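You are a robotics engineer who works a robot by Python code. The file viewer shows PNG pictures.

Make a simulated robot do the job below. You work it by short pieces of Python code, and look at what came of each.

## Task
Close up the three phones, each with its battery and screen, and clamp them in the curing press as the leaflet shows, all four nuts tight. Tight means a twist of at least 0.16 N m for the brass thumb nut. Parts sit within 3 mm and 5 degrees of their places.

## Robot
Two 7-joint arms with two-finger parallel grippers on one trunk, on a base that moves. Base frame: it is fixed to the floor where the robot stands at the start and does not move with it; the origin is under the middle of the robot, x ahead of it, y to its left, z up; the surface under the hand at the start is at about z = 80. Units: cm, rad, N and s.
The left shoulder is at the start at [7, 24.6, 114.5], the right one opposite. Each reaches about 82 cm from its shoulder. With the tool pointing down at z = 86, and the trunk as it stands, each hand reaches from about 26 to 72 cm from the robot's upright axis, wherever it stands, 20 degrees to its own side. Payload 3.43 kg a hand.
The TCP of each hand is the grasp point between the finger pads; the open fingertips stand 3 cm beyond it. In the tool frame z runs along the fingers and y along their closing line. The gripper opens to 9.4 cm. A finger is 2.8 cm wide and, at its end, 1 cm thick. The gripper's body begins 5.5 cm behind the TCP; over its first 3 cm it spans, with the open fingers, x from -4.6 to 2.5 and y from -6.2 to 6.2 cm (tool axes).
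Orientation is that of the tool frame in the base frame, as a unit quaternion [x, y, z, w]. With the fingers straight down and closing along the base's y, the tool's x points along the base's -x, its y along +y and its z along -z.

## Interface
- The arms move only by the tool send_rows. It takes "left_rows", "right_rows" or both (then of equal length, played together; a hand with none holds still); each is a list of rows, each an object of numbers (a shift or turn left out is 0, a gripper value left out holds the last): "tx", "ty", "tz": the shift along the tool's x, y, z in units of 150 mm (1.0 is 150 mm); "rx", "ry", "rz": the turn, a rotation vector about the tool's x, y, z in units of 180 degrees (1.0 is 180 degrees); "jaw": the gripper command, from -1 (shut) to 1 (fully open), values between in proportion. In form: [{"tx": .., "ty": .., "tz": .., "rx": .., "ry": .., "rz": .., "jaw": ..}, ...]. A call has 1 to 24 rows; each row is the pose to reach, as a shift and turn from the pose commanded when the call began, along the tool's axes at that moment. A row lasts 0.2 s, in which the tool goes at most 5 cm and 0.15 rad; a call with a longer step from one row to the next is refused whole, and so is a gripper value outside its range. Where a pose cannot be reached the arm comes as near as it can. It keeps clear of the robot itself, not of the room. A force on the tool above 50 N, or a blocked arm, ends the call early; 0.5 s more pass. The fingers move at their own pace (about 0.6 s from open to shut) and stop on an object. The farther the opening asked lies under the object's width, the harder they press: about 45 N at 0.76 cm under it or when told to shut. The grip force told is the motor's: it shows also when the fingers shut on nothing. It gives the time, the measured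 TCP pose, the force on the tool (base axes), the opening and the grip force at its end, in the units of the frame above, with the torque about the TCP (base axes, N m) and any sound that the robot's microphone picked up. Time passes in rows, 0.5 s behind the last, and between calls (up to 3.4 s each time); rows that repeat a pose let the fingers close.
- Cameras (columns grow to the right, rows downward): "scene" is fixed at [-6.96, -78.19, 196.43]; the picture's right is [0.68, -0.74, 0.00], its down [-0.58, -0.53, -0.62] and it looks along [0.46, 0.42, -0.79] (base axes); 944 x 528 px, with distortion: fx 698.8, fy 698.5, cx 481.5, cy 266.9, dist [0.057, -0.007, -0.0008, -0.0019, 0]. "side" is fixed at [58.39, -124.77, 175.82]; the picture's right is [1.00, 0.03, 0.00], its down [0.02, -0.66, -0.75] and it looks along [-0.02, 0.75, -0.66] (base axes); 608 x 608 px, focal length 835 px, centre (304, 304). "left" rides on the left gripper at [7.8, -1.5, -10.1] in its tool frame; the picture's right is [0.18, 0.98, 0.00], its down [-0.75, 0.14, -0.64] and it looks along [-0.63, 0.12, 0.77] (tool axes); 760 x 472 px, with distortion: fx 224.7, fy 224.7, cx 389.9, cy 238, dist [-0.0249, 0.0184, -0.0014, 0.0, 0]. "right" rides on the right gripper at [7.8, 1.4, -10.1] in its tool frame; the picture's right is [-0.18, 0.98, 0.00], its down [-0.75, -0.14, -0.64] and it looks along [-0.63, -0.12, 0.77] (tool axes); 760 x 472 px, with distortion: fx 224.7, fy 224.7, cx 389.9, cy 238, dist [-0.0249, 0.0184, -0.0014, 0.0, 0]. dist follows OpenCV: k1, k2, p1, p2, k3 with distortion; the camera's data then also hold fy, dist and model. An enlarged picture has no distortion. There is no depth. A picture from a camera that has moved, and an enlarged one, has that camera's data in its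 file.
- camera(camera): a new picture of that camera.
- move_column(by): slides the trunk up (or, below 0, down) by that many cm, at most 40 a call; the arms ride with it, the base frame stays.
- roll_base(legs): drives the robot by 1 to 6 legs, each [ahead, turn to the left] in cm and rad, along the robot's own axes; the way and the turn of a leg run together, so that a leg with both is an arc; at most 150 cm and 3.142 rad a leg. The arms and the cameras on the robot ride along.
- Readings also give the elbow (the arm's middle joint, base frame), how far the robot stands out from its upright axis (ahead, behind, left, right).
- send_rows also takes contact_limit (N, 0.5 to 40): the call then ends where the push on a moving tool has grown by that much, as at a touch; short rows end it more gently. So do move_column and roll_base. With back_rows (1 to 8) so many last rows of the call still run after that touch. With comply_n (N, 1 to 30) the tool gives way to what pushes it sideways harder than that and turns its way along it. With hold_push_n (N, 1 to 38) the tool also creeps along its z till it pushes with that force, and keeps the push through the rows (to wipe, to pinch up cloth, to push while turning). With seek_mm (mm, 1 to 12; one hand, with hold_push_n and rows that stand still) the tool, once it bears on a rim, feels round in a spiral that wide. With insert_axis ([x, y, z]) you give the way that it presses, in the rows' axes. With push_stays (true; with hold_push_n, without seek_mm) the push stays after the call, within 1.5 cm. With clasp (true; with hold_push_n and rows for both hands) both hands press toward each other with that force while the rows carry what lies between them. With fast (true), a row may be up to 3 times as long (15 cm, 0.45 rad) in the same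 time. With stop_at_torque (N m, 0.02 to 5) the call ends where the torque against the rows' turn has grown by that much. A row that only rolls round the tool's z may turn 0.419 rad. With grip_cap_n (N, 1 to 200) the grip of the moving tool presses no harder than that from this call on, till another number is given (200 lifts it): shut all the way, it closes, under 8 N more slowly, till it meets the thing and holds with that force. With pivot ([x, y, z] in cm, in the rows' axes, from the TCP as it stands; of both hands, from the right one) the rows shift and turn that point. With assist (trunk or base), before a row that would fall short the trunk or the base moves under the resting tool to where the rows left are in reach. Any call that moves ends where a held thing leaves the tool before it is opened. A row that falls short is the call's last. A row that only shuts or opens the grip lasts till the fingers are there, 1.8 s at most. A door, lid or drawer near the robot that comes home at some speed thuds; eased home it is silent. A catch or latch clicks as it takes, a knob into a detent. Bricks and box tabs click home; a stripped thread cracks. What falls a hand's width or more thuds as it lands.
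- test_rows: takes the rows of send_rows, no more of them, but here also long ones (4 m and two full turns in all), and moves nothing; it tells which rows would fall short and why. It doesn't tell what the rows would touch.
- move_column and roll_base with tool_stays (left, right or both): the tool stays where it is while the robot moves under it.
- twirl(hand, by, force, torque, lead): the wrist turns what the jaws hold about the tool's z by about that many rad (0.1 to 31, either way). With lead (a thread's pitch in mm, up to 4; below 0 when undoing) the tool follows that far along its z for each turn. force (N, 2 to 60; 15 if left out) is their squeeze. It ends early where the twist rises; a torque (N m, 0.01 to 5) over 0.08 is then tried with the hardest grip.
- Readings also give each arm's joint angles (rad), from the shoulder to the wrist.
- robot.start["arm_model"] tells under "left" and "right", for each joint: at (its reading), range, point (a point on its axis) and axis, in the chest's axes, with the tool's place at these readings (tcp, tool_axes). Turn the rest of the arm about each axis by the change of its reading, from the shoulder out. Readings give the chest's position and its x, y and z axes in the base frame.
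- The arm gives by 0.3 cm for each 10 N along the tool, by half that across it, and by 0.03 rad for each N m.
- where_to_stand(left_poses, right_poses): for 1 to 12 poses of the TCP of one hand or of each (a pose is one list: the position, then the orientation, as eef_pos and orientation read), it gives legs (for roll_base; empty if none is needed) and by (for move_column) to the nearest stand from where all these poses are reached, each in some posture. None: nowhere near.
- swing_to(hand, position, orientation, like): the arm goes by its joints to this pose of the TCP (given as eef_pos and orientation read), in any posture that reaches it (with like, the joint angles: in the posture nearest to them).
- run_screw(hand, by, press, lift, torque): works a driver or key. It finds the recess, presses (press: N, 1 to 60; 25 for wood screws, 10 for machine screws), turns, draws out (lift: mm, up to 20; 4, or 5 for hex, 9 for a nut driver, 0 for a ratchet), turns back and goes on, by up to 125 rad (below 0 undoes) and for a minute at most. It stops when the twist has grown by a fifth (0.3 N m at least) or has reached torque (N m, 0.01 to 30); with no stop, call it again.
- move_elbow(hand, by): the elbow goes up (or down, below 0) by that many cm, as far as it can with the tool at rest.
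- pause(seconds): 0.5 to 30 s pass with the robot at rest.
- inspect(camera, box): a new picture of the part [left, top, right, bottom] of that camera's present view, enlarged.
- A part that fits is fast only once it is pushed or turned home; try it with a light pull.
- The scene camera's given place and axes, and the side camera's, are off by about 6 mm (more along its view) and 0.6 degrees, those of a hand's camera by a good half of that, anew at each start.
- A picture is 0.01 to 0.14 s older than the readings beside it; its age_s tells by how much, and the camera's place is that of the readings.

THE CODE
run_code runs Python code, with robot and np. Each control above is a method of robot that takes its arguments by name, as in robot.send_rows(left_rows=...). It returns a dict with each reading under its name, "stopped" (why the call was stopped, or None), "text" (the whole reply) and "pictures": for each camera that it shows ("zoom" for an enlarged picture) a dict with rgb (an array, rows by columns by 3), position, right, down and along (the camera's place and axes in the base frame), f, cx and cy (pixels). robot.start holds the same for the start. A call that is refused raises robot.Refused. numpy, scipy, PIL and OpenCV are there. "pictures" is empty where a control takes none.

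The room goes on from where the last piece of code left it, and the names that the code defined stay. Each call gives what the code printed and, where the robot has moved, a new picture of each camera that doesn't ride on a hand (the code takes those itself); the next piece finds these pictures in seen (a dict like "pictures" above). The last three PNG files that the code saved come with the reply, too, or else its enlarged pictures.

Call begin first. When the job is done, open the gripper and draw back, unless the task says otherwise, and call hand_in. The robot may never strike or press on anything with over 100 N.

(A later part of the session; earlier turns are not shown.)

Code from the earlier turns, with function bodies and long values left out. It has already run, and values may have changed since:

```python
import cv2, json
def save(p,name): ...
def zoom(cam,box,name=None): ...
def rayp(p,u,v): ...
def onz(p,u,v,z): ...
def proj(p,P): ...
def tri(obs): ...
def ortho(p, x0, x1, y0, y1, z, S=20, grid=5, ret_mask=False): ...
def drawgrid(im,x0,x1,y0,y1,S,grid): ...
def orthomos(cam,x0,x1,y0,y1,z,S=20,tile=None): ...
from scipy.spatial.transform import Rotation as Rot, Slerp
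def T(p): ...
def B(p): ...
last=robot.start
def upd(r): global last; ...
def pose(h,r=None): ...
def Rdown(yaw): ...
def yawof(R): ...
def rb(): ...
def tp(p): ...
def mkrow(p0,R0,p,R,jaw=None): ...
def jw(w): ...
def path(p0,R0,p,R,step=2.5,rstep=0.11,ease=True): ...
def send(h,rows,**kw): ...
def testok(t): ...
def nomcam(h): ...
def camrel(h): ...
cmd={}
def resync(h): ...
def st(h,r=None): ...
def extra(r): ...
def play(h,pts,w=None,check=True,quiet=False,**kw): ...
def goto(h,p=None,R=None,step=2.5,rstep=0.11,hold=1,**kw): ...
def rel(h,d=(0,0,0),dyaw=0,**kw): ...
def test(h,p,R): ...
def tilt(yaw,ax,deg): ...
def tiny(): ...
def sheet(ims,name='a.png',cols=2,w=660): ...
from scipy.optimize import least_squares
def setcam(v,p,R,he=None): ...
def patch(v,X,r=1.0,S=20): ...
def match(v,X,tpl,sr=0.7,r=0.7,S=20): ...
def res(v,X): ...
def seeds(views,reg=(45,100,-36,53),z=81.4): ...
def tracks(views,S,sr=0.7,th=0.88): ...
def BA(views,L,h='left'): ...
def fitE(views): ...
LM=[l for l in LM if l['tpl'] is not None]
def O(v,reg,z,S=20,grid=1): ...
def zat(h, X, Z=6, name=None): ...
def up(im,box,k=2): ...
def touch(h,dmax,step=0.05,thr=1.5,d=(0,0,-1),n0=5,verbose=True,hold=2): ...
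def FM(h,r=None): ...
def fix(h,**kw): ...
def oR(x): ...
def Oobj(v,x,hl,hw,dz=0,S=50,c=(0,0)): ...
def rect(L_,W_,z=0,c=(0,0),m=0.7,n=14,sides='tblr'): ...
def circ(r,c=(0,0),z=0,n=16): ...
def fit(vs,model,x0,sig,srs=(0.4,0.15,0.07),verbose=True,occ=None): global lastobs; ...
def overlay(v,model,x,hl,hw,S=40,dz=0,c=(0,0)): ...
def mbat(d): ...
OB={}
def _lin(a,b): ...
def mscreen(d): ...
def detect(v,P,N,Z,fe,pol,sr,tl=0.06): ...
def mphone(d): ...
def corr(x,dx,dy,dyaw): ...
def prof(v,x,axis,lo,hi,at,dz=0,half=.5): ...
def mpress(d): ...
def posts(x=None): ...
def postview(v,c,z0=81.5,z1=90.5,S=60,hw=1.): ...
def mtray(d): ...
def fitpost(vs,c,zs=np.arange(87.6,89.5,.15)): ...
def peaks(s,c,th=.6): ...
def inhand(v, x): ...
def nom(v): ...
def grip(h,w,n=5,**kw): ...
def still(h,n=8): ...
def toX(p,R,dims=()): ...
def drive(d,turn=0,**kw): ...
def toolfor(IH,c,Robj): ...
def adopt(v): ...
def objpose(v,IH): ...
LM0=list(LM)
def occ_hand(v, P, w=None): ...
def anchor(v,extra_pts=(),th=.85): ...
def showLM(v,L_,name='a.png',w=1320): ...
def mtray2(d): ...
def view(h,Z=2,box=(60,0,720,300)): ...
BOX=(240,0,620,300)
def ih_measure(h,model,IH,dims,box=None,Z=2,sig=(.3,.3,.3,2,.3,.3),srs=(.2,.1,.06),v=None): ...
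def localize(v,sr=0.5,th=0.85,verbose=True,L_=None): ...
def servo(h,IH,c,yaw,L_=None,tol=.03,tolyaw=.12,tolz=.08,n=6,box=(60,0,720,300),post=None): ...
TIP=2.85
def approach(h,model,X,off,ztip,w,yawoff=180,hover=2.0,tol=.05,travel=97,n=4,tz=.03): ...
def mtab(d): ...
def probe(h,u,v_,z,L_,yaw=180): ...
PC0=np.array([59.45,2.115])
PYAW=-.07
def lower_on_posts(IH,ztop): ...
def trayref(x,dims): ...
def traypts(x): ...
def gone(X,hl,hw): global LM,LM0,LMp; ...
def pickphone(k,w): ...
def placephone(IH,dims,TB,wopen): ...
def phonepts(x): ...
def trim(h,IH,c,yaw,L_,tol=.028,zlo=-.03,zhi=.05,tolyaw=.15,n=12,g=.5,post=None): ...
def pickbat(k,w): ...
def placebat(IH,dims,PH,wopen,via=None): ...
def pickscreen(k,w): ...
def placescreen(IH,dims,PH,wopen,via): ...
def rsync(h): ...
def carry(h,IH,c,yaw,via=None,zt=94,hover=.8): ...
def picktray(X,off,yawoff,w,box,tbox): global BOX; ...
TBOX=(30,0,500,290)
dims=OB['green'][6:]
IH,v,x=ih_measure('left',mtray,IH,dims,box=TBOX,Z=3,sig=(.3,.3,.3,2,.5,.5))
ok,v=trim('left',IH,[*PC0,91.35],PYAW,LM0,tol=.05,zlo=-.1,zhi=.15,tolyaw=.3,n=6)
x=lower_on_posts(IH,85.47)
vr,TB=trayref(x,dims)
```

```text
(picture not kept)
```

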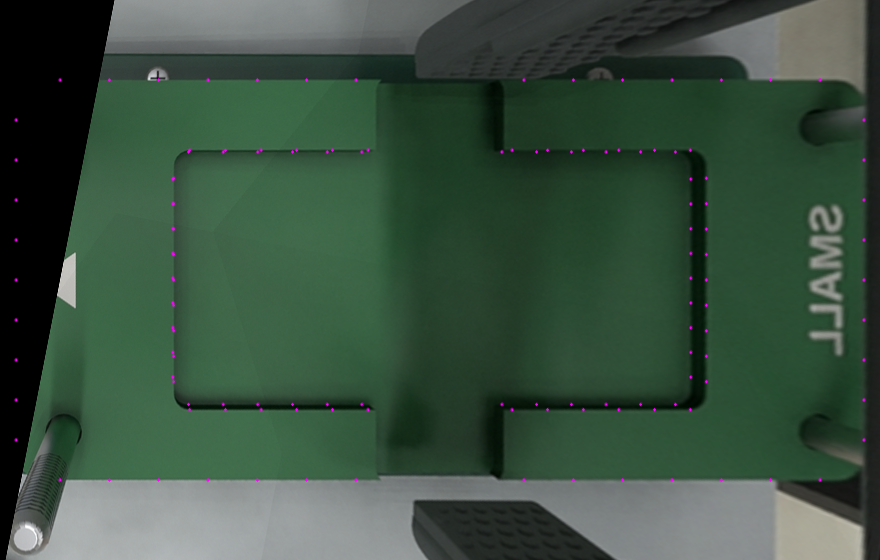

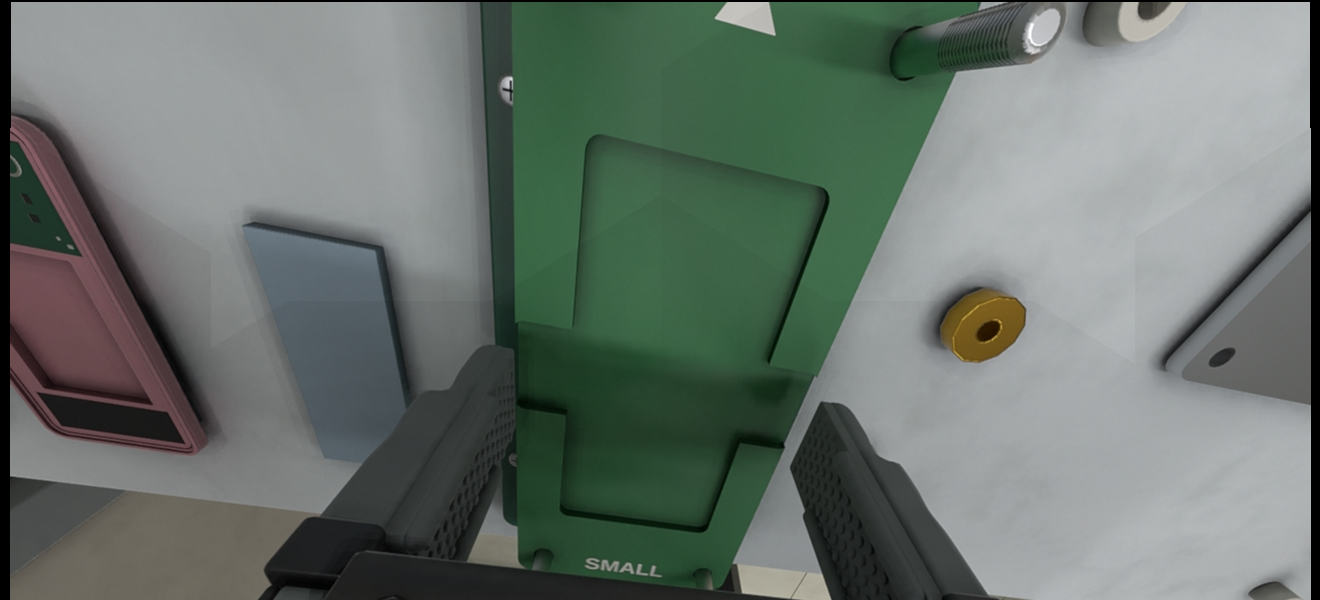

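```python
gone(OB['pink'],7.3,3.9); gone(np.array([59.44,2.1,81,0,0,0]),11,5.2)
LMp=anchor(vr,traypts(TB)+[onz(vr,1222,357,80.95),onz(vr,988,331,81.46),TB[:3]+oR(TB)@[1.57,3.25,0],TB[:3]+oR(TB)@[1.57,-3.25,0]][:2]); print(len(LMp))
goto('left',[59.45,2.1,96],180,step=2,quiet=True)
IH=pickphone('pink',7.2); dims=OB['pink'][6:]
def placephone(IH,dims,TB,wopen):
    c=TB[:3]+[0,0,.72]
    carry('left',IH,c,TB[3])
    v=view('left',2); localize(v,L_=LMp); IH,v,x=ih_measure('left',mphone,IH,dims,v=v,sig=(.3,.3,.3,2,.1,.1)); adopt(v)
    goto('left',*toolfor(IH,c,TB[3]),step=.5,hold=3,quiet=True)
    ok,v=trim('left',IH,c,TB[3],LMp,tol=.04,zlo=-.08,zhi=.08,tolyaw=.28,n=8); save(v,'b.png')
    hit,lg=touch('left',.9,0.06,2.0); assert hit
    v=view('left',2); localize(v,L_=LMp); IH,v,x=ih_measure('left',mphone,IH,dims,v=v); print((x[:6]-TB[:6]).round(3))
    assert x[2]-TB[2]<.2
    rel('left',(0,0,.08),quiet=True); grip('left',wopen,quiet=True); rel('left',(0,0,1.0),step=.4,hold=3,quiet=True)
    vr=view('left',2); localize(vr,L_=LMp); adopt(vr)
    PH=fit([vr],mphone,x,[1,1,.3,3,.2,.2]+[0]*11,srs=(.15,.07),occ=occ_hand); save(vr,'b.png')
    return vr,PH
```

```text
19
[56.237 26.191 81.334 -1.05  -0.001 -0.016 12.633  5.811  3.429  5.378  4.287  6.214  4.313 -0.804  1.839  5.196 -5.091] n 124 inl 1.00 med 0.29
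  off [-0.076 -0.12  -2.031] yaw 0.21 z 81.33 tilt [0.03 0.03]
  off [-0.049  0.    -0.55 ] yaw -0.27 z 81.38 tilt [0.01 0.  ]
  off [ 0.079  0.025 -0.007] yaw 0.25 z 81.38 tilt [-0.02  0.03]
  off [ 0.015 -0.056  0.001] yaw 0.24 z 81.38 tilt [ 0.   -0.02]
l t666 cmd [56.24 26.21 83.93] err [ 0.11  0.22 -0.04] yaw 178.68 tilt [0. 0.] F [ 0.2  0.3 -0.6] M [-0.03 -0.02  0.  ] w 7.19 g 0.0 elb [ 30.  42. 117.] q [2.26 1.38 0.48 2.07 1.1  1.35 0.25] 
[0.016 0.055 2.549]
l t669 cmd [56.24 26.21 83.93] err [ 0.12  0.21 -0.05] yaw 179.02 tilt [0. 0.] F [ 0.6 -0.2  0.4] M [ 0.01 -0.02  0.01] w 6.37 g 12.9 elb [ 30.  42. 117.] q [2.25 1.37 0.48 2.07 1.1  1.35 0.25] 
  inhand [0.003 0.005 2.534] change deg [-0.02  0.02  0.26] n 124
at 671 s; pictures: scene, side, z.png, a.png
```

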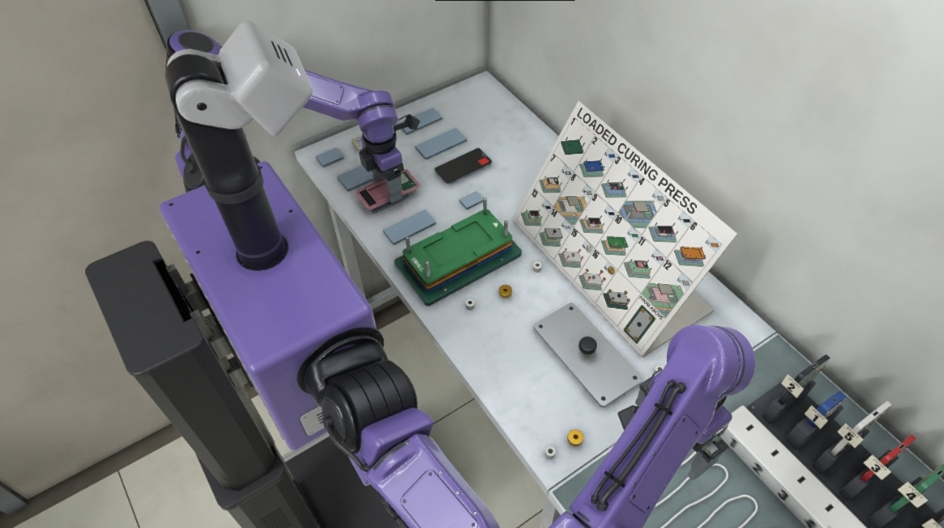

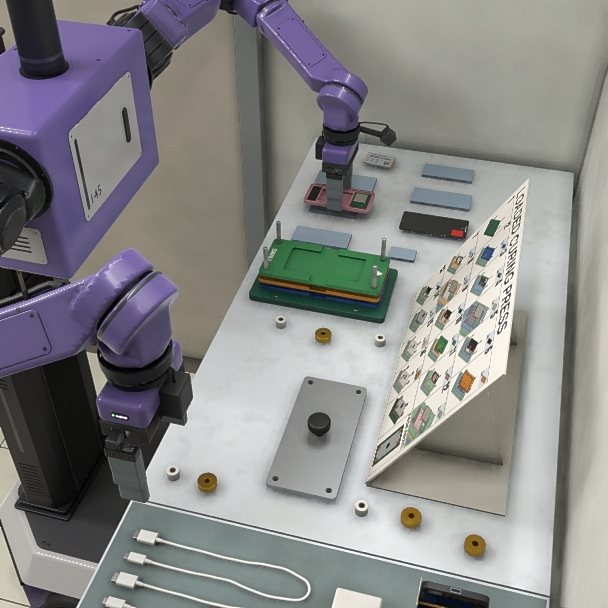

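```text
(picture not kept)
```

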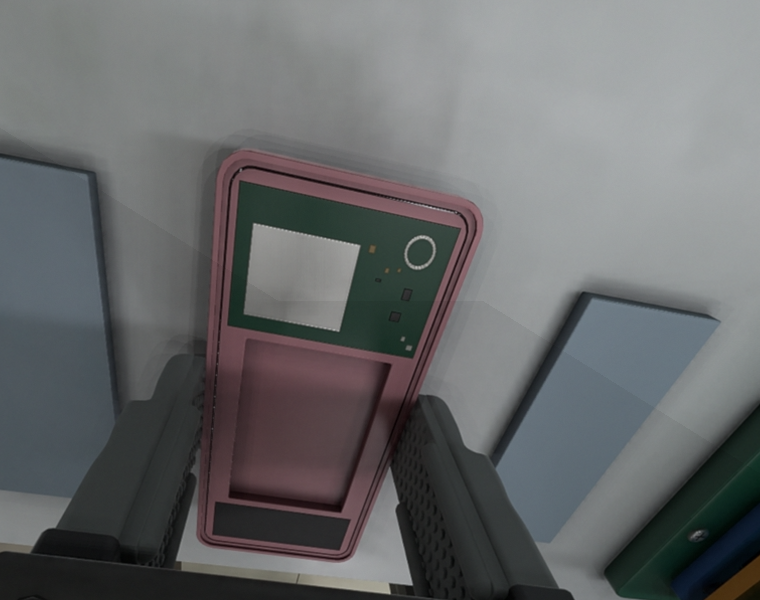

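```python
assert 6.2<last['left_gripper_width']<6.5
vr,PH=placephone(IH,dims,TB,7.2)
```

```text
l t678 cmd [59.48  2.09 89.48] err [-0.06  0.09  0.07] yaw 179.95 tilt [-0.14  0.21] F [ 0.   1.2 -0.6] M [ 0.01 -0.01  0.04] w 6.37 g 12.8 elb [ 46.  29. 124.] q [1.99 0.64 0.94 2.01 1.38 1.3  0.86] 
loc n 15 med px 0.06 dp [-0.059  0.032 -0.003] drot [-0.01  0.01  0.03]
  inhand [0.005 0.002 2.529] change deg [-0.03  0.02  0.02] n 124
  err [-0.078 -0.08   0.041] yaw 0.22 tilt [0.19 0.06] lm 11 Fz -0.8
  err [-0.004  0.002 -0.005] yaw 0.23 tilt [0.16 0.09] lm 11 Fz -0.7
F0 [ 0.13 -0.15 -0.52] [-0.022  0.005 -0.02 ]
[[88.24 -0.06  0.28  0.22 -0.01  0.03  0.01]
 [88.18 -0.18  0.23 -0.54  0.03 -0.    0.01]
 [88.12  0.09  0.04 -0.33  0.04 -0.02  0.03]
 [88.06 -0.14  0.01  0.13  0.02 -0.01  0.05]
 [88.   -0.75  0.16  0.32  0.   -0.01  0.03]
 [87.94 -0.92  0.88  2.84 -0.01 -0.01  0.02]]
loc n 9 med px 0.10 dp [-0.002 -0.053  0.138] drot [-0.    0.01  0.06]
  inhand [0.005 0.002 2.53 ] change deg [-0.06  0.   -0.01] n 124
[ 0.031 -0.013  0.129  0.262 -0.022 -0.03 ]
loc n 14 med px 0.11 dp [-0.036 -0.09   0.071] drot [ 0.01  0.04 -0.01]
[59.509  2.062 85.558 -0.045  0.012 -0.092 12.633  5.811  3.429  5.378  4.287  6.214  4.313 -0.804  1.839  5.196 -5.091] n 124 inl 0.99 med 0.21
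at 693 s; pictures: scene, side, z.png, b.png
```

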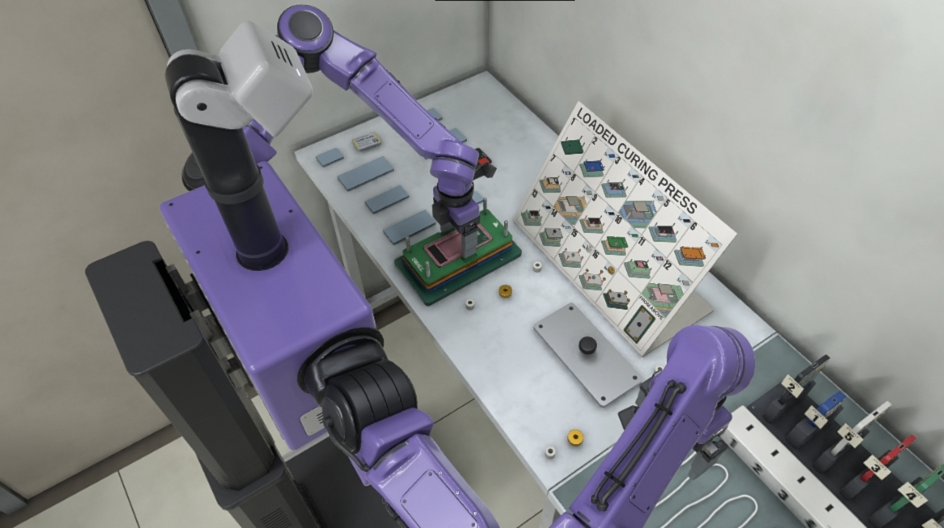

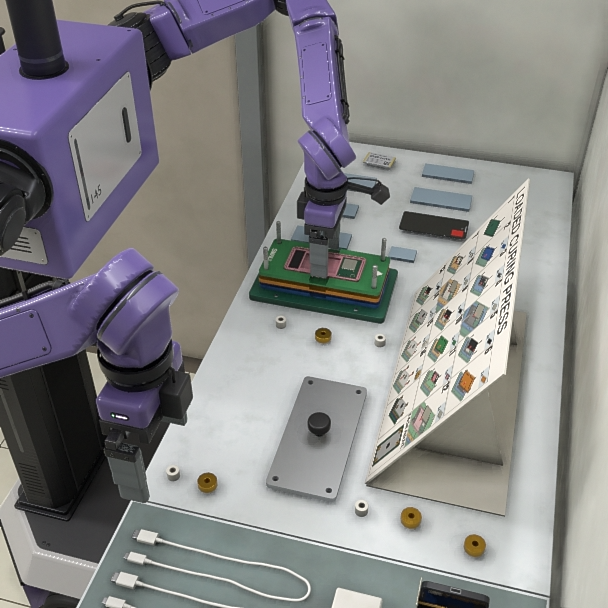

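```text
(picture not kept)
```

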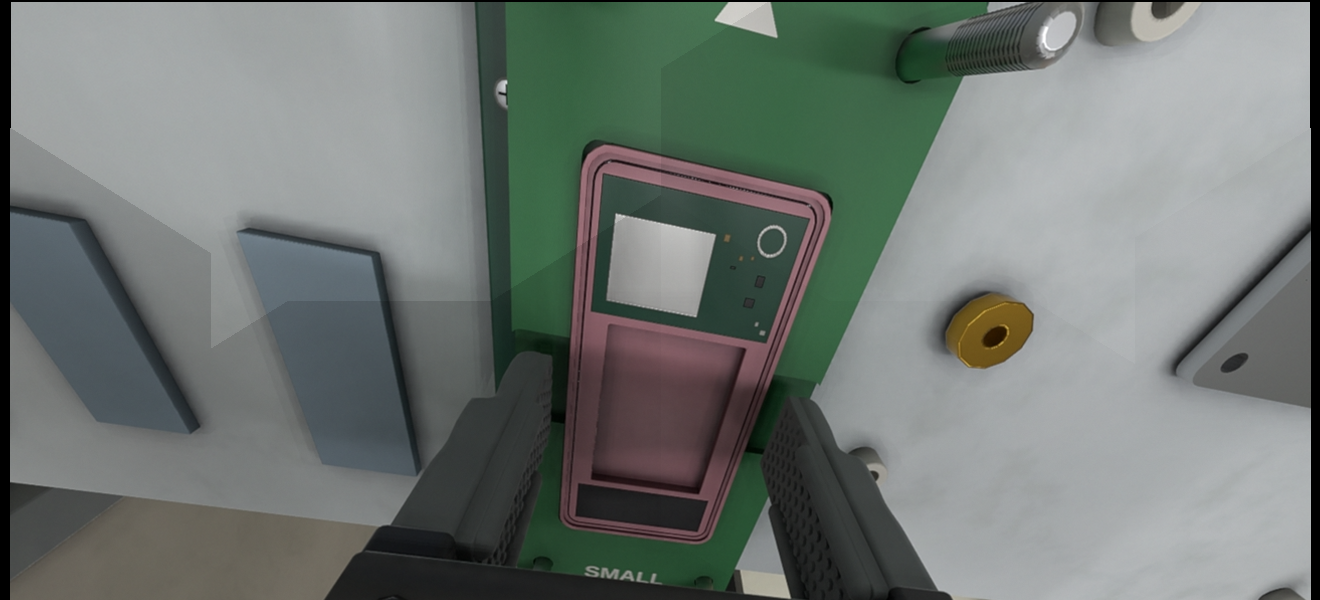

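```python
for X in [onz(vr,85,220,80.77),onz(vr,97,420,80.77),onz(vr,191,432,80.77),onz(vr,415,473,80.77)]:
    t=patch(vr,X,.7)
    if t is not None: LM0.append(dict(X=X,tpl=t))
gone(OB['b31'],3.6,2.6)
LMp=anchor(vr,traypts(TB)+phonepts(PH)); print(len(LMp))
goto('left',[59.45,2.1,96],180,step=2,quiet=True); goto('left',[60,25,96],180,quiet=True); rsync('left')
IH=pickbat('b31',5.0); dims=OB['b31'][6:]
assert 4.0<last['left_gripper_width']<4.25
vr,PH=placebat(IH,dims,PH,4.65,via=(60,25))
```

```text
26
[60.671 44.746 81.28  -6.782 -0.001 -0.008  6.01   4.084  0.231] n 52 inl 1.00 med 0.41
  off [-0.046 -0.05  -1.965] yaw -0.01 z 81.28 tilt [-0.26 -0.12]
  off [ 0.014  0.011 -0.567] yaw -0.02 z 81.31 tilt [ 0.5  -0.08]
  off [-0.008  0.032 -0.04 ] yaw -0.01 z 81.27 tilt [0.01 0.25]
l t705 cmd [60.68 44.76 83.92] err [ 0.02 -0.07 -0.02] yaw 173.11 tilt [-0.01  0.23] F [-0.8 -0.1  0.1] M [-0.04  0.04 -0.01] w 4.98 g 0.2 elb [ 30.  42. 117.] q [ 2.25  1.38  0.44  1.51  1.36  1.33 -0.46] 
[-0.011 -0.019  2.65 ]
l t707 cmd [60.68 44.76 83.92] err [ 0.01 -0.04 -0.04] yaw 173.11 tilt [-0.12  0.11] F [0.5 0.  0.1] M [ 0.02  0.04 -0.02] w 4.14 g 11.8 elb [ 30.  42. 117.] q [ 2.25  1.38  0.44  1.5   1.36  1.33 -0.47] 
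  inhand [-0.041  0.005  2.612] change deg [ 0.01  0.3  -0.03] n 48
l t719 cmd [58.76  2.06 89.45] err [-0.13  0.08 -0.09] yaw 179.95 tilt [-0.7   0.03] F [-0.7  0.4 -0.7] M [ 0.01 -0.03  0.04] w 4.14 g 11.5 elb [ 47.  30. 123.] q [2.   0.64 0.93 2.03 1.39 1.3  0.87] 
loc n 22 med px 0.11 dp [-0.107  0.001 -0.015] drot [ 0.12 -0.08  0.02]
  inhand [-0.037  0.009  2.605] change deg [-0.   -0.03 -0.12] n 48
  err [-0.056 -0.043 -0.012] yaw 0.13 tilt [-0.29 -0.11] lm 21 Fz -0.4
  err [-0.04  -0.051 -0.001] yaw 0.12 tilt [-0.29 -0.15] lm 18 Fz -0.0
  err [ 0.029  0.026 -0.031] yaw 0.12 tilt [-0.3  -0.13] lm 19 Fz -0.2
loc n 23 med px 0.08 dp [-0.044 -0.013 -0.025] drot [ 0.02 -0.04 -0.02]
[58.735  2.092 85.529 -0.014 -0.066 -0.248  6.01   4.084  0.231] n 52 inl 1.00 med 0.42
[ 0.027  0.03  -0.028]
[59.507  2.067 85.556 -0.053 -0.034 -0.133 12.633  5.811  3.429  5.378  4.287  6.214  4.313 -0.804  1.839  5.196 -5.091] n 124 inl 0.89 med 0.23
at 726 s; pictures: scene, side, z.png, a.png
```

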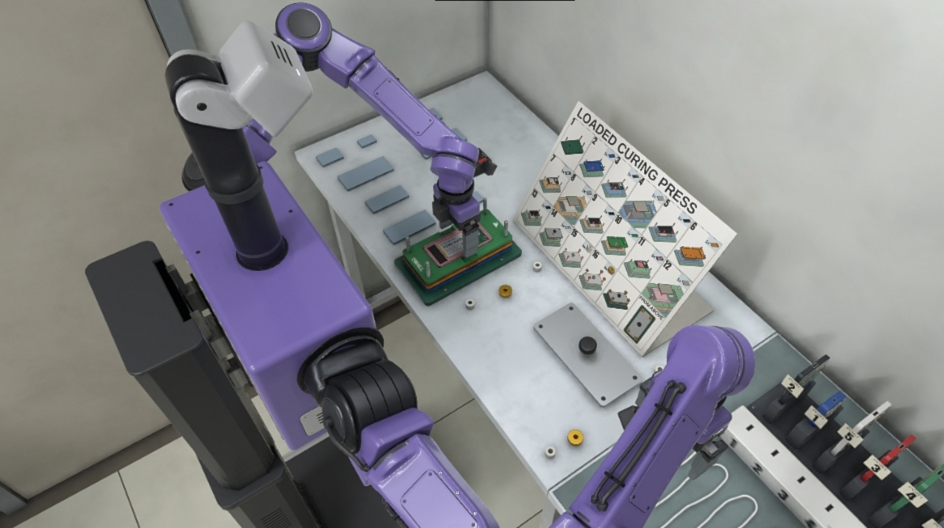

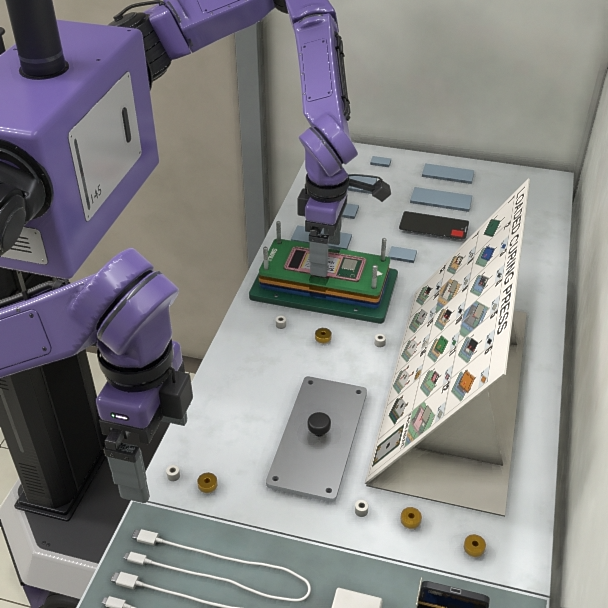

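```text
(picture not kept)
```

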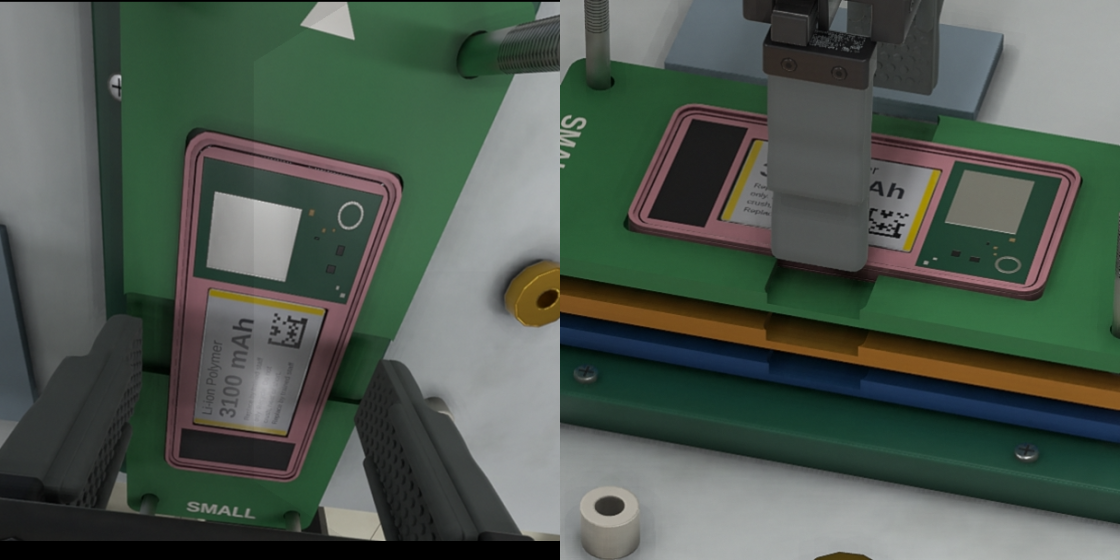

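```python
gone(OB['sS'],7,3.6)
LMp=anchor(vr,traypts(TB)); print(len(LMp))
OB['sS'][6:]=[12.82,6.0,1.745,1.345]
goto('left',[59.5,2.2,96],180,step=2,quiet=True); goto('left',[68,20,96],180,quiet=True); rsync('left')
IH=pickscreen('sS',6.8); dims=OB['sS'][6:]
```

```text
20
[75.415 24.617 81.023 -0.    -0.004 -0.007 12.82   6.     1.745  1.345] n 55 inl 0.67 med 0.71
  off [-0.086 -0.026 -2.056] yaw 0.19 z 81.02 tilt [ 0.02 -0.05]
  off [ 0.045  0.011 -0.586] yaw 0.06 z 81.04 tilt [ 0.07 -0.04]
  off [ 0.031  0.026 -0.079] yaw 0.08 z 80.96 tilt [-0.01 -0.04]
  off [-0.033 -0.049  0.036] yaw 0.08 z 81.02 tilt [ 0.06 -0.04]
l t738 cmd [75.48 24.64 83.64] err [-0.02  0.04  0.1 ] yaw 179.83 tilt [ 0.13 -0.1 ] F [-0.  -0.3 -0.8] M [ 0.    0.   -0.02] w 6.77 g 0.1 elb [ 46.  32. 117.] q [ 1.77  0.74  0.85  1.22  1.59  1.28 -0.02] 
[-0.036  0.048  2.614]
l t740 cmd [75.48 24.64 83.64] err [0.02 0.02 0.06] yaw 179.83 tilt [0. 0.] F [-0.2  0.5  0.6] M [ 0.01 -0.01  0.04] w 5.96 g 11.7 elb [ 46.  32. 117.] q [ 1.77  0.74  0.85  1.21  1.59  1.29 -0.03] 
  inhand [-0.044  0.009  2.542] change deg [-0.02  0.35  0.05] n 45
-6.41:-16 | 6.14:5 6.36:8 6.40:-58 6.43:30 6.46:-30 6.51:5 6.59:4 6.67:3 6.70:4 6.77:6 | 3.00:7 3.25:2 | -2.99:-24
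at 742 s; pictures: scene, side, z.png, a.png
```

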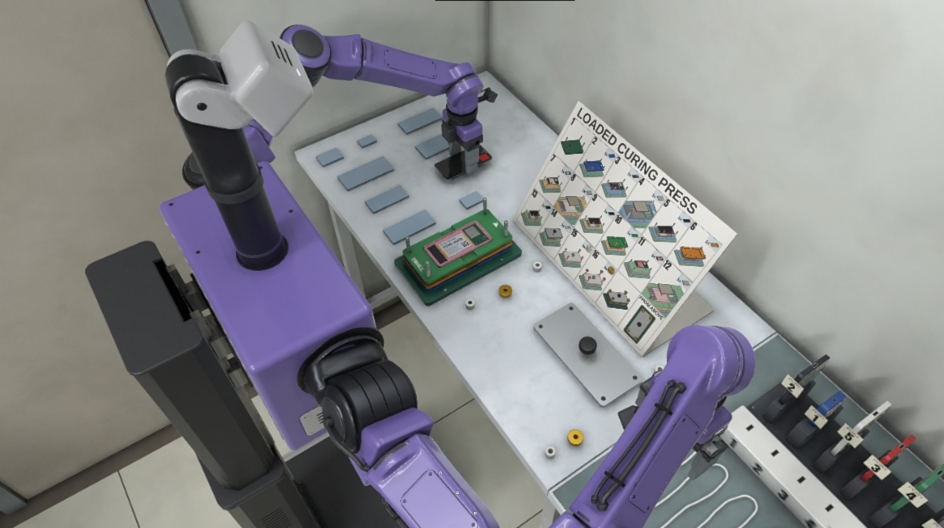

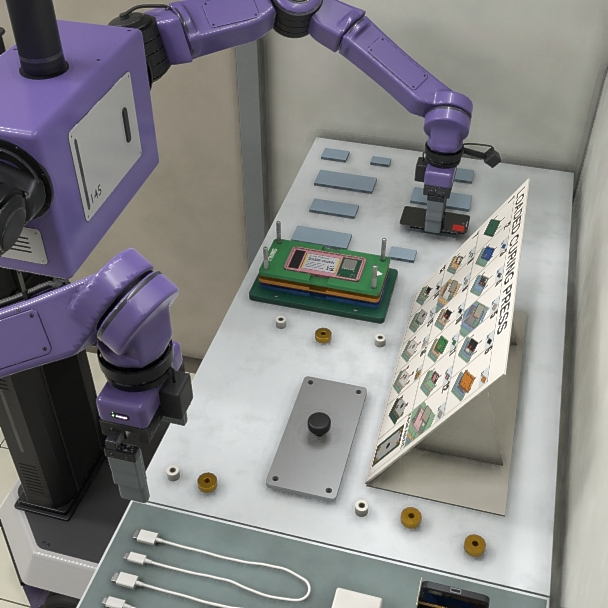

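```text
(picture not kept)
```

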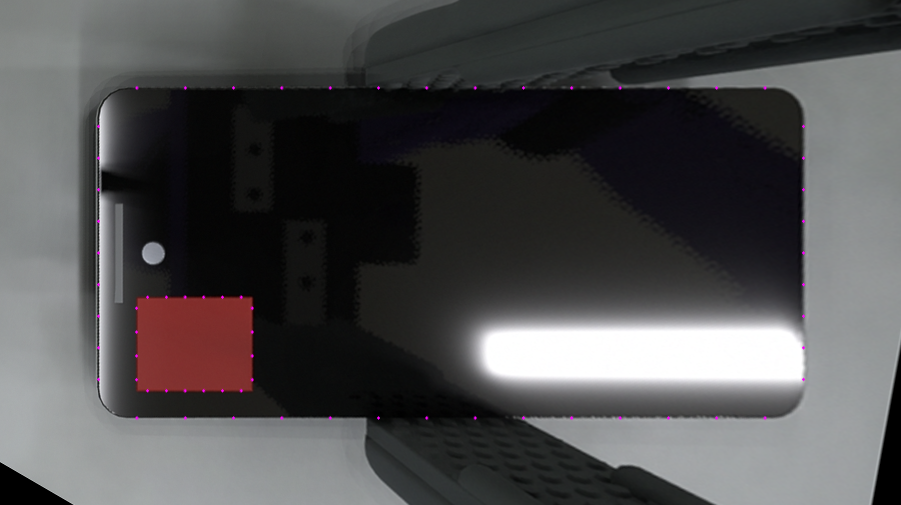

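```python
print(np.degrees(Rot.from_matrix(IH[1]@np.diag([1,-1,-1.])).as_rotvec()).round(2))
I0=(IH[0],np.diag([1,-1,-1.]))
I2,v,x=ih_measure('left',mscreen,I0,dims,Z=3,box=(262,0,515,290),sig=(.3,.3,.3,2,.02,.02))
IH=I2
vr=placescreen(IH,dims,PH,6.5,(66,18))
for a,b in ((3,-1.8),(-4,1.8)):
    print(probe('left',PH[0]+a,PH[1]+b,PH[2]+.3,LMp)-PH[2])
goto('left',[57,2.1,98],180,step=2,quiet=True); sheet([vr['rgb'][:,380:1000],zoom('side',[272,228,373,329])['rgb']],w=560)
```

```text
[ 0.02  0.29 -0.02]
  inhand [-0.047  0.012  2.564] change deg [-0.    0.01  0.04] n 45
l t750 cmd [59.55  2.08 89.43] err [-0.19  0.13  0.04] yaw -179.71 tilt [-0.28  0.43] F [ 0.8 -0.1 -0.6] M [ 0.   -0.02  0.  ] w 5.96 g 11.9 elb [ 46.  29. 123.] q [1.99 0.63 0.93 2.   1.39 1.3  0.87] 
loc n 18 med px 0.04 dp [-0.172  0.005  0.009] drot [ 0.03 -0.02  0.06]
tab check [0.006 0.011 0.   ]
  err [-0.006 -0.128  0.057] yaw -0.20 tilt [ 0.22 -0.08] lm 15 Fz -0.4
  err [ 0.058 -0.055  0.037] yaw -0.18 tilt [ 0.23 -0.12] lm 14 Fz -0.2
  err [-0.017 -0.006  0.011] yaw -0.20 tilt [ 0.22 -0.09] lm 15 Fz -0.1
  err [ 0.002 -0.017  0.095] yaw 0.32 tilt [-0.07 -0.48] lm 14 Fz -0.5
  err [ 0.014 -0.011 -0.036] yaw 0.32 tilt [-0.08 -0.41] lm 13 Fz -0.1
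  err [-0.06   0.03   0.002] yaw -0.20 tilt [-0.05 -0.52] lm 15 Fz -0.3
  err [-0.042  0.015 -0.019] yaw -0.18 tilt [-0.21  0.27] lm 14 Fz -0.3
  err [-0.04   0.018 -0.023] yaw -0.19 tilt [-0.21  0.29] lm 13 Fz -0.1
  err [ 0.055 -0.049  0.06 ] yaw 0.32 tilt [-0.19  0.23] lm 12 Fz -0.2
  err [0.044 0.048 0.025] yaw 0.33 tilt [-0.2   0.21] lm 13 Fz -0.3
  err [ 0.068  0.016 -0.003] yaw -0.18 tilt [-0.18  0.26] lm 13 Fz -0.3
  err [-0.063 -0.027 -0.024] yaw -0.19 tilt [-0.18  0.27] lm 13 Fz -0.2
  err [-0.053 -0.031 -0.025] yaw -0.18 tilt [-0.18  0.3 ] lm 14 Fz -0.4
  err [0.016 0.041 0.039] yaw 0.31 tilt [-0.18  0.2 ] lm 13 Fz -0.2
  err [0.035 0.028 0.008] yaw -0.19 tilt [-0.18  0.28] lm 13 Fz -0.2
Traceback (most recent call last):
  File "code71", line 6, in <module>
    vr=placescreen(IH,dims,PH,6.5,(66,18))
  File "code62", line 8, in placescreen
    ok,v=trim('left',IH,c,PH[3],LMp,tol=.03,zlo=-.06,zhi=.05,tolyaw=.17,n=14); assert ok
                                                                                      ^^
AssertionError
at 764 s; pictures: scene, side, z.png
```

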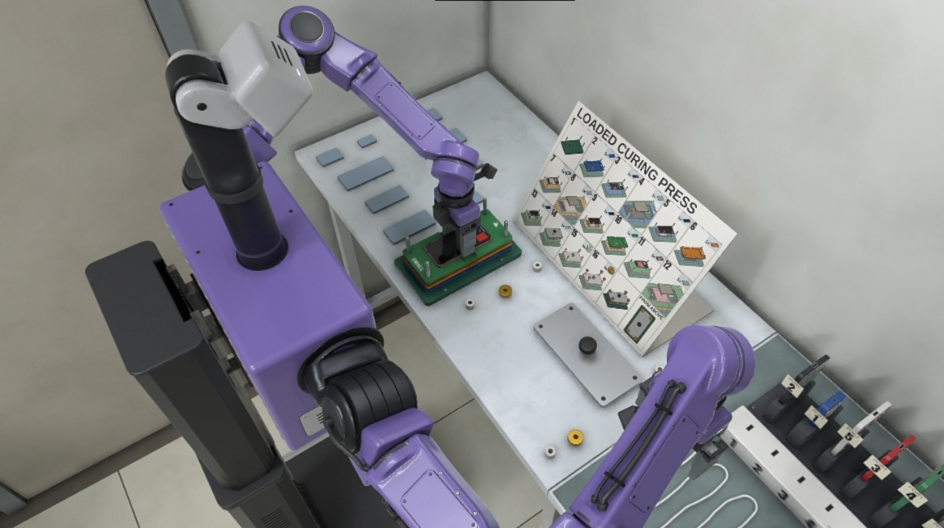

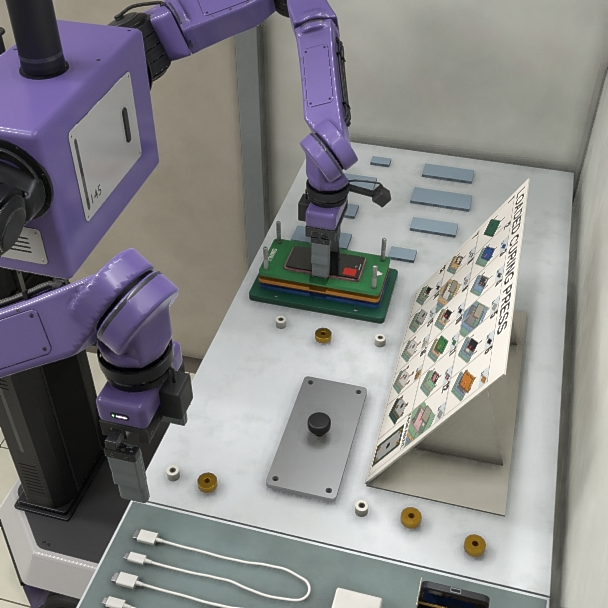

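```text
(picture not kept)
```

```python
c=PH[:3]+[0,0,.22+TIP-IH[0][2]]
ok,v=trim('left',IH,c,PH[3],LMp,tol=.027,zlo=-.06,zhi=.05,tolyaw=.23,n=16); assert ok
grip('left',6.5,quiet=True); rel('left',(0,0,1.0),step=.4,hold=3,quiet=True); grip('left',9.4,quiet=True)
vr=view('left',2); localize(vr,L_=LMp); adopt(vr)
for a,b in ((3,-1.8),(-4,1.8)):
    print(probe('left',PH[0]+a,PH[1]+b,PH[2]+.3,LMp)-PH[2])
goto('left',[57,2.1,98],180,step=2,quiet=True); sheet([vr['rgb'][:,380:1000],zoom('side',[272,228,373,329])['rgb']],w=560)
```

```text
err [0.035 0.027 0.008] yaw -0.19 tilt [-0.18  0.28] lm 13 Fz -0.2
  err [0.044 0.017 0.004] yaw -0.20 tilt [-0.18  0.34] lm 12 Fz -0.2
  err [-0.092 -0.022 -0.014] yaw -0.20 tilt [-0.17  0.31] lm 14 Fz -0.7
  err [-0.088 -0.014 -0.014] yaw -0.19 tilt [-0.18  0.3 ] lm 13 Fz -0.4
  err [ 0.066 -0.003 -0.038] yaw -0.20 tilt [-0.18  0.34] lm 12 Fz 0.1
  err [-0.009  0.043  0.04 ] yaw -0.20 tilt [-0.18  0.32] lm 13 Fz 0.1
  err [ 0.037 -0.066  0.014] yaw -0.19 tilt [-0.17  0.29] lm 13 Fz -0.5
  err [-0.042 -0.02  -0.013] yaw -0.19 tilt [-0.17  0.28] lm 13 Fz -0.0
  err [-0.034 -0.022 -0.015] yaw -0.19 tilt [-0.16  0.29] lm 14 Fz -0.4
  err [-0.024 -0.032  0.074] yaw -0.20 tilt [-0.16  0.23] lm 14 Fz -0.3
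  err [0.053 0.053 0.049] yaw -0.18 tilt [-0.18  0.3 ] lm 13 Fz -0.2
  err [-0.059  0.039  0.006] yaw -0.20 tilt [-0.18  0.28] lm 14 Fz 0.1
  err [-0.035 -0.016 -0.014] yaw -0.20 tilt [-0.16  0.28] lm 14 Fz -0.3
  err [-0.031 -0.014 -0.015] yaw -0.20 tilt [-0.17  0.31] lm 14 Fz -0.1
  err [-0.04  -0.016 -0.005] yaw -0.20 tilt [-0.14  0.19] lm 14 Fz 0.1
  err [-0.036 -0.016 -0.011] yaw -0.20 tilt [-0.15  0.24] lm 15 Fz -0.5
  err [0.052 0.036 0.048] yaw -0.19 tilt [-0.14  0.28] lm 14 Fz 0.0
Traceback (most recent call last):
  File "code72", line 3, in <module>
    ok,v=trim('left',IH,c,PH[3],LMp,tol=.027,zlo=-.06,zhi=.05,tolyaw=.23,n=16); assert ok
                                                                                       ^^
AssertionError
at 779 s; pictures: scene, side, z.png
```

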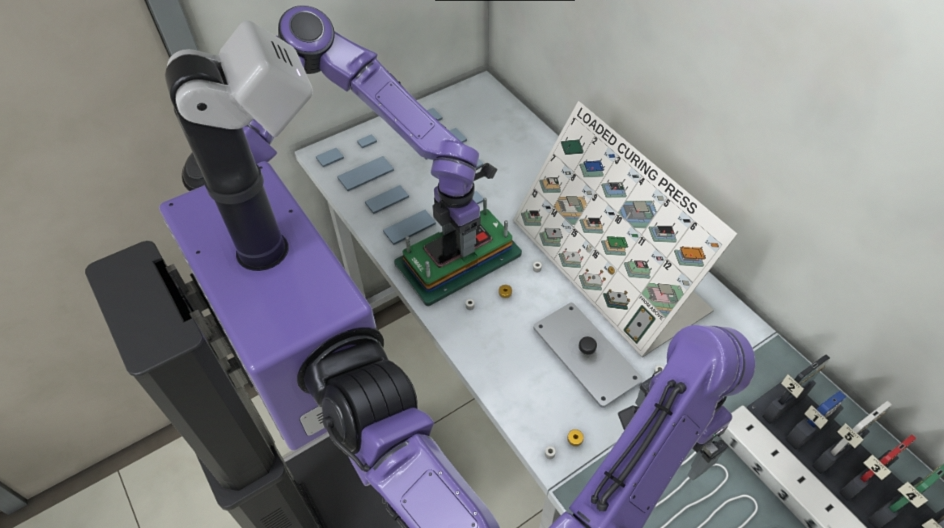

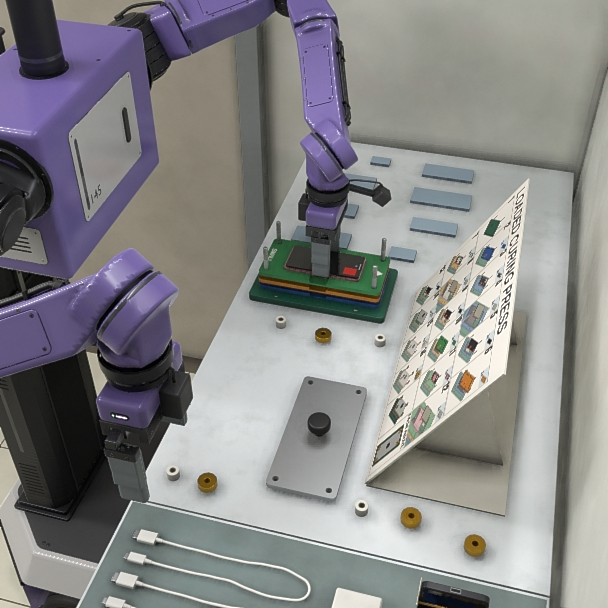

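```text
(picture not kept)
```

```python
ok=False
for attempt in range(20):
    ok,v=trim('left',IH,c,PH[3],LMp,tol=.037,zlo=-.06,zhi=.05,tolyaw=.23,n=4)
    e=objpose(v,IH)[:3]-c
    if ok and abs(e[1])<.027: break
    ok=False; rel('left',(0,0,.35),quiet=True,hold=1); rel('left',np.array([0,0,-.35])-e*.5,quiet=True,hold=3)
assert ok
grip('left',6.5,quiet=True); rel('left',(0,0,1.0),step=.4,hold=3,quiet=True); grip('left',9.4,quiet=True)
vr=view('left',2); localize(vr,L_=LMp); adopt(vr)
for a,b in ((3,-1.8),(-4,1.8)):
    print(probe('left',PH[0]+a,PH[1]+b,PH[2]+.3,LMp)-PH[2])
goto('left',[57,2.1,98],180,step=2,quiet=True); sheet([vr['rgb'][:,380:1000],zoom('side',[272,228,373,329])['rgb']],w=560)
```

```text
err [0.052 0.036 0.048] yaw -0.19 tilt [-0.14  0.27] lm 14 Fz 0.0
  err [0.041 0.033 0.038] yaw -0.21 tilt [-0.14  0.28] lm 14 Fz -0.1
  err [0.04  0.039 0.041] yaw -0.20 tilt [-0.16  0.25] lm 14 Fz -0.4
  err [ 0.029 -0.031  0.005] yaw -0.21 tilt [-0.2   0.37] lm 12 Fz -0.4
  err [-0.045  0.023 -0.037] yaw -0.18 tilt [-0.18  0.28] lm 13 Fz -0.7
  err [-0.031  0.02  -0.03 ] yaw -0.18 tilt [-0.18  0.25] lm 14 Fz -0.3
loc n 18 med px 0.07 dp [ 0.004 -0.108  0.026] drot [ 0.04  0.02 -0.  ]
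probe 62.5 0.3 True F 2.4 z 85.843 lm 13
0.28724204011145105
probe 55.5 3.9 True F 2.8 z 85.815 lm 9
0.2588501134417527
at 812 s; pictures: scene, side, z.png, a.png
```

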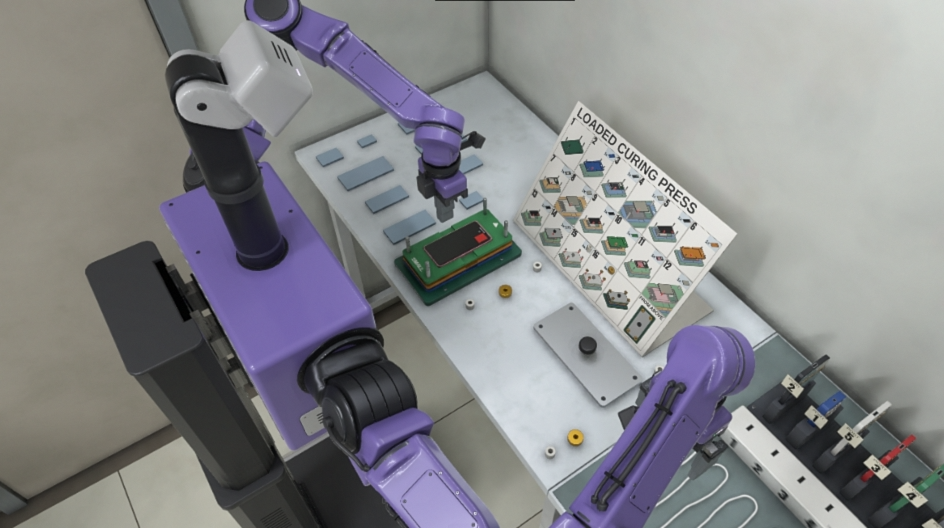

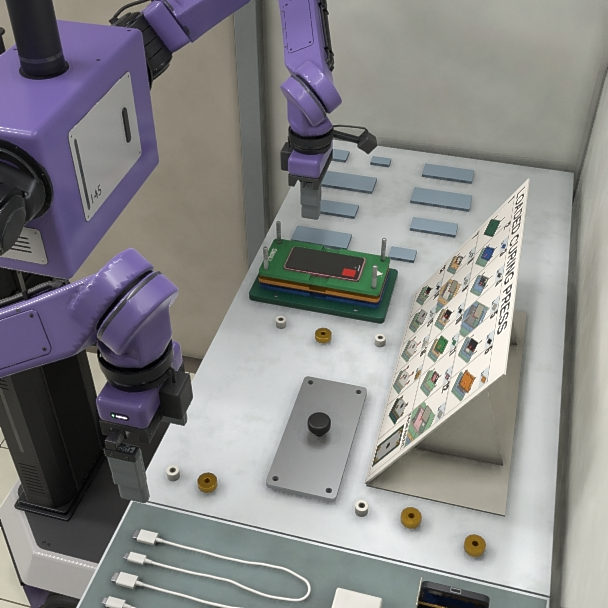

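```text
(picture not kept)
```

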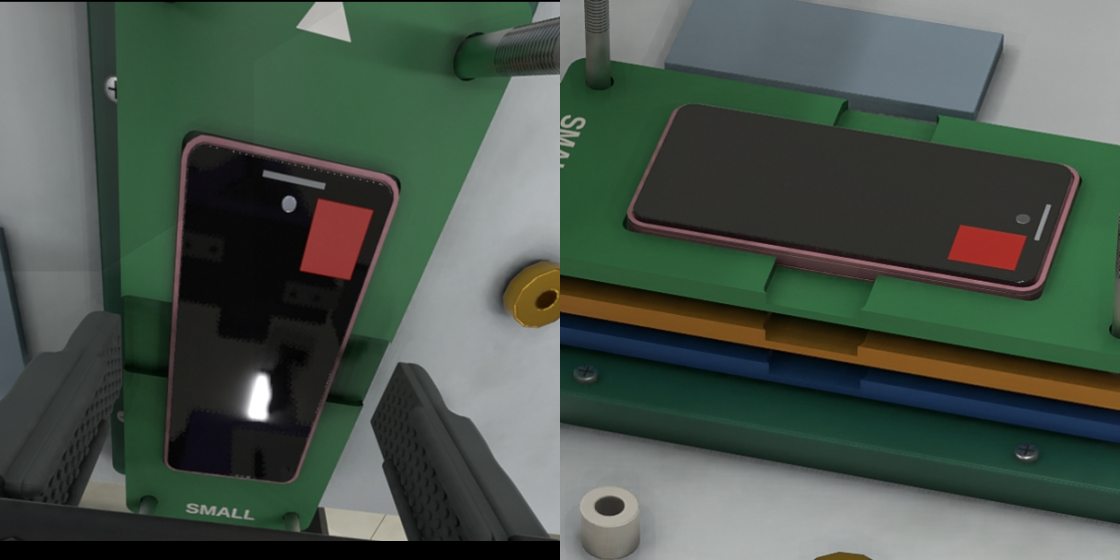

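```python
BH=np.array([[1.,0,0],[0,1,0]])
def patch(v,X,r=1.0,S=20,Bs=BH):
    n=int(r*S); g=np.arange(-n,n+1)/S
    yy,xx=np.meshgrid(-g,-g)
    P=(X+xx[...,None]*Bs[0]+yy[...,None]*Bs[1]).reshape(-1,3)
    if ((P-v['position'])@v['along']).min()<1: return None
    q=proj(v,P).reshape(2*n+1,2*n+1,2).astype(np.float32); H,W=v['rgb'].shape[:2]
    if q.min()<8 or q[...,0].max()>W-12 or q[...,1].max()>H-3: return None
    if 'g' not in v: v['g']=cv2.cvtColor(v['rgb'],cv2.COLOR_RGB2GRAY).astype(np.float32)
    return cv2.remap(v['g'],q[...,0],q[...,1],cv2.INTER_CUBIC)
def match(v,X,tpl,sr=0.7,r=0.7,S=20,Bs=BH):
    im=patch(v,X,r+sr,S,Bs)
    if im is None: return None
    c=cv2.matchTemplate(im,tpl,cv2.TM_CCOEFF_NORMED); i,j=np.unravel_index(c.argmax(),c.shape)
    if not(0<i<c.shape[0]-1 and 0<j<c.shape[1]-1): return None
    gy=(c[i+1,j]-c[i-1,j])/2;gx=(c[i,j+1]-c[i,j-1])/2
    Hh=np.array([[c[i+1,j]+c[i-1,j]-2*c[i,j],(c[i+1,j+1]+c[i-1,j-1]-c[i+1,j-1]-c[i-1,j+1])/4],[0,c[i,j+1]+c[i,j-1]-2*c[i,j]]]);Hh[1,0]=Hh[0,1]
    if np.linalg.eigvalsh(Hh).max()>-0.004: return None
    d=-np.linalg.solve(Hh,[gy,gx])
    if abs(d).max()>1: return None
    m=(c.shape[0]-1)/2
    return proj(v,X-(i+d[0]-m)/S*Bs[0]-(j+d[1]-m)/S*Bs[1])[0],c[i,j]
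def res(v,X,Bs=BH):
    d=X-v['position']; n=np.cross(*Bs); return v['f']*abs(d@n)/np.linalg.norm(d)/(d@v['along']) if d@v['along']>0 else 0
def findlm(v,L_,sr,th):
    ob=[]
    for l in L_:
        Bs=l.get('Bs',BH)
        if res(v,l['X'],Bs)<7 or occ_hand(v,l['X'][None])[0]: continue
        m=match(v,l['X'],l['tpl'],sr,Bs=Bs)
        if m and m[1]>th: ob.append((l['X'],m[0]))
    return ob
def localize(v,sr=0.5,th=0.85,verbose=True,L_=None):
    ob=findlm(v,LM if L_ is None else L_,sr,th)
    if len(ob)<3: print('few landmarks',len(ob)); return None
    Xs=np.array([o[0] for o in ob]);uv=np.array([o[1] for o in ob]); p0,R0=v['cmd']; sc_=v['f']/450
    def fun(x):
        setcam(v,p0+x[:3],Rot.from_rotvec(x[3:]).as_matrix()@R0)
        return np.concatenate([((proj(v,Xs)-uv)/(0.3*sc_)).ravel(),x[:3]/0.2,x[3:]/0.001])
    s=least_squares(fun,np.zeros(6),loss='soft_l1',x_scale=[.1]*3+[.003]*3)
    s=least_squares(fun,s.x,loss='cauchy',f_scale=1.5,x_scale=[.1]*3+[.003]*3); e=fun(s.x); v['nlm']=len(ob); v['med']=np.median(abs(e[:-6]))*.3*sc_
    if verbose: print('loc n',len(ob),'med px %.2f'%v['med'],'dp',s.x[:3].round(3),'drot',np.degrees(s.x[3:]).round(2))
    return s.x
# extra left views that face the leaflet
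LV=[]
for p,R in [([62,-8,100],0),([60,-20,102],0),([62,2,102],tilt(0,'y',-15)),([58,-14,96],45)]:
    goto('left',p,R,w=9.4,rstep=.13,quiet=True) if LV else (goto('left',[60,-8,100],90,w=9.4,rstep=.13,quiet=True),goto('left',p,R,rstep=.13,quiet=True))
    rsync('left'); v=view('left',2); localize(v,L_=LM0); LV.append(v)
goto('left',[54,10,104],90,rstep=.13,quiet=True); goto('left',[52,22,106],90)
sheet([v['rgb'] for v in LV])
```

```text
loc n 11 med px 0.28 dp [ 0.031 -0.097 -0.027] drot [-0.04 -0.   -0.11]
loc n 8 med px 0.20 dp [-0.051 -0.069  0.084] drot [-0.04 -0.01 -0.58]
loc n 10 med px 0.12 dp [ 0.047 -0.057  0.086] drot [ 0.01 -0.02 -0.03]
loc n 8 med px 0.20 dp [-0.016 -0.119 -0.003] drot [-0.01  0.01 -0.03]
l t831 cmd [ 52.  22. 106.] err [-0.09  0.06 -0.1 ] yaw 90.01 tilt [0.32 0.04] F [ 0.2 -0.4 -0.2] M [-0.    0.01  0.01] w 9.36 g 0.1 elb [ 27.  43. 117.] q [ 2.71  1.51  0.76  2.29  1.04  2.23 -1.58]
at 831 s; pictures: scene, side, z.png, a.png
```

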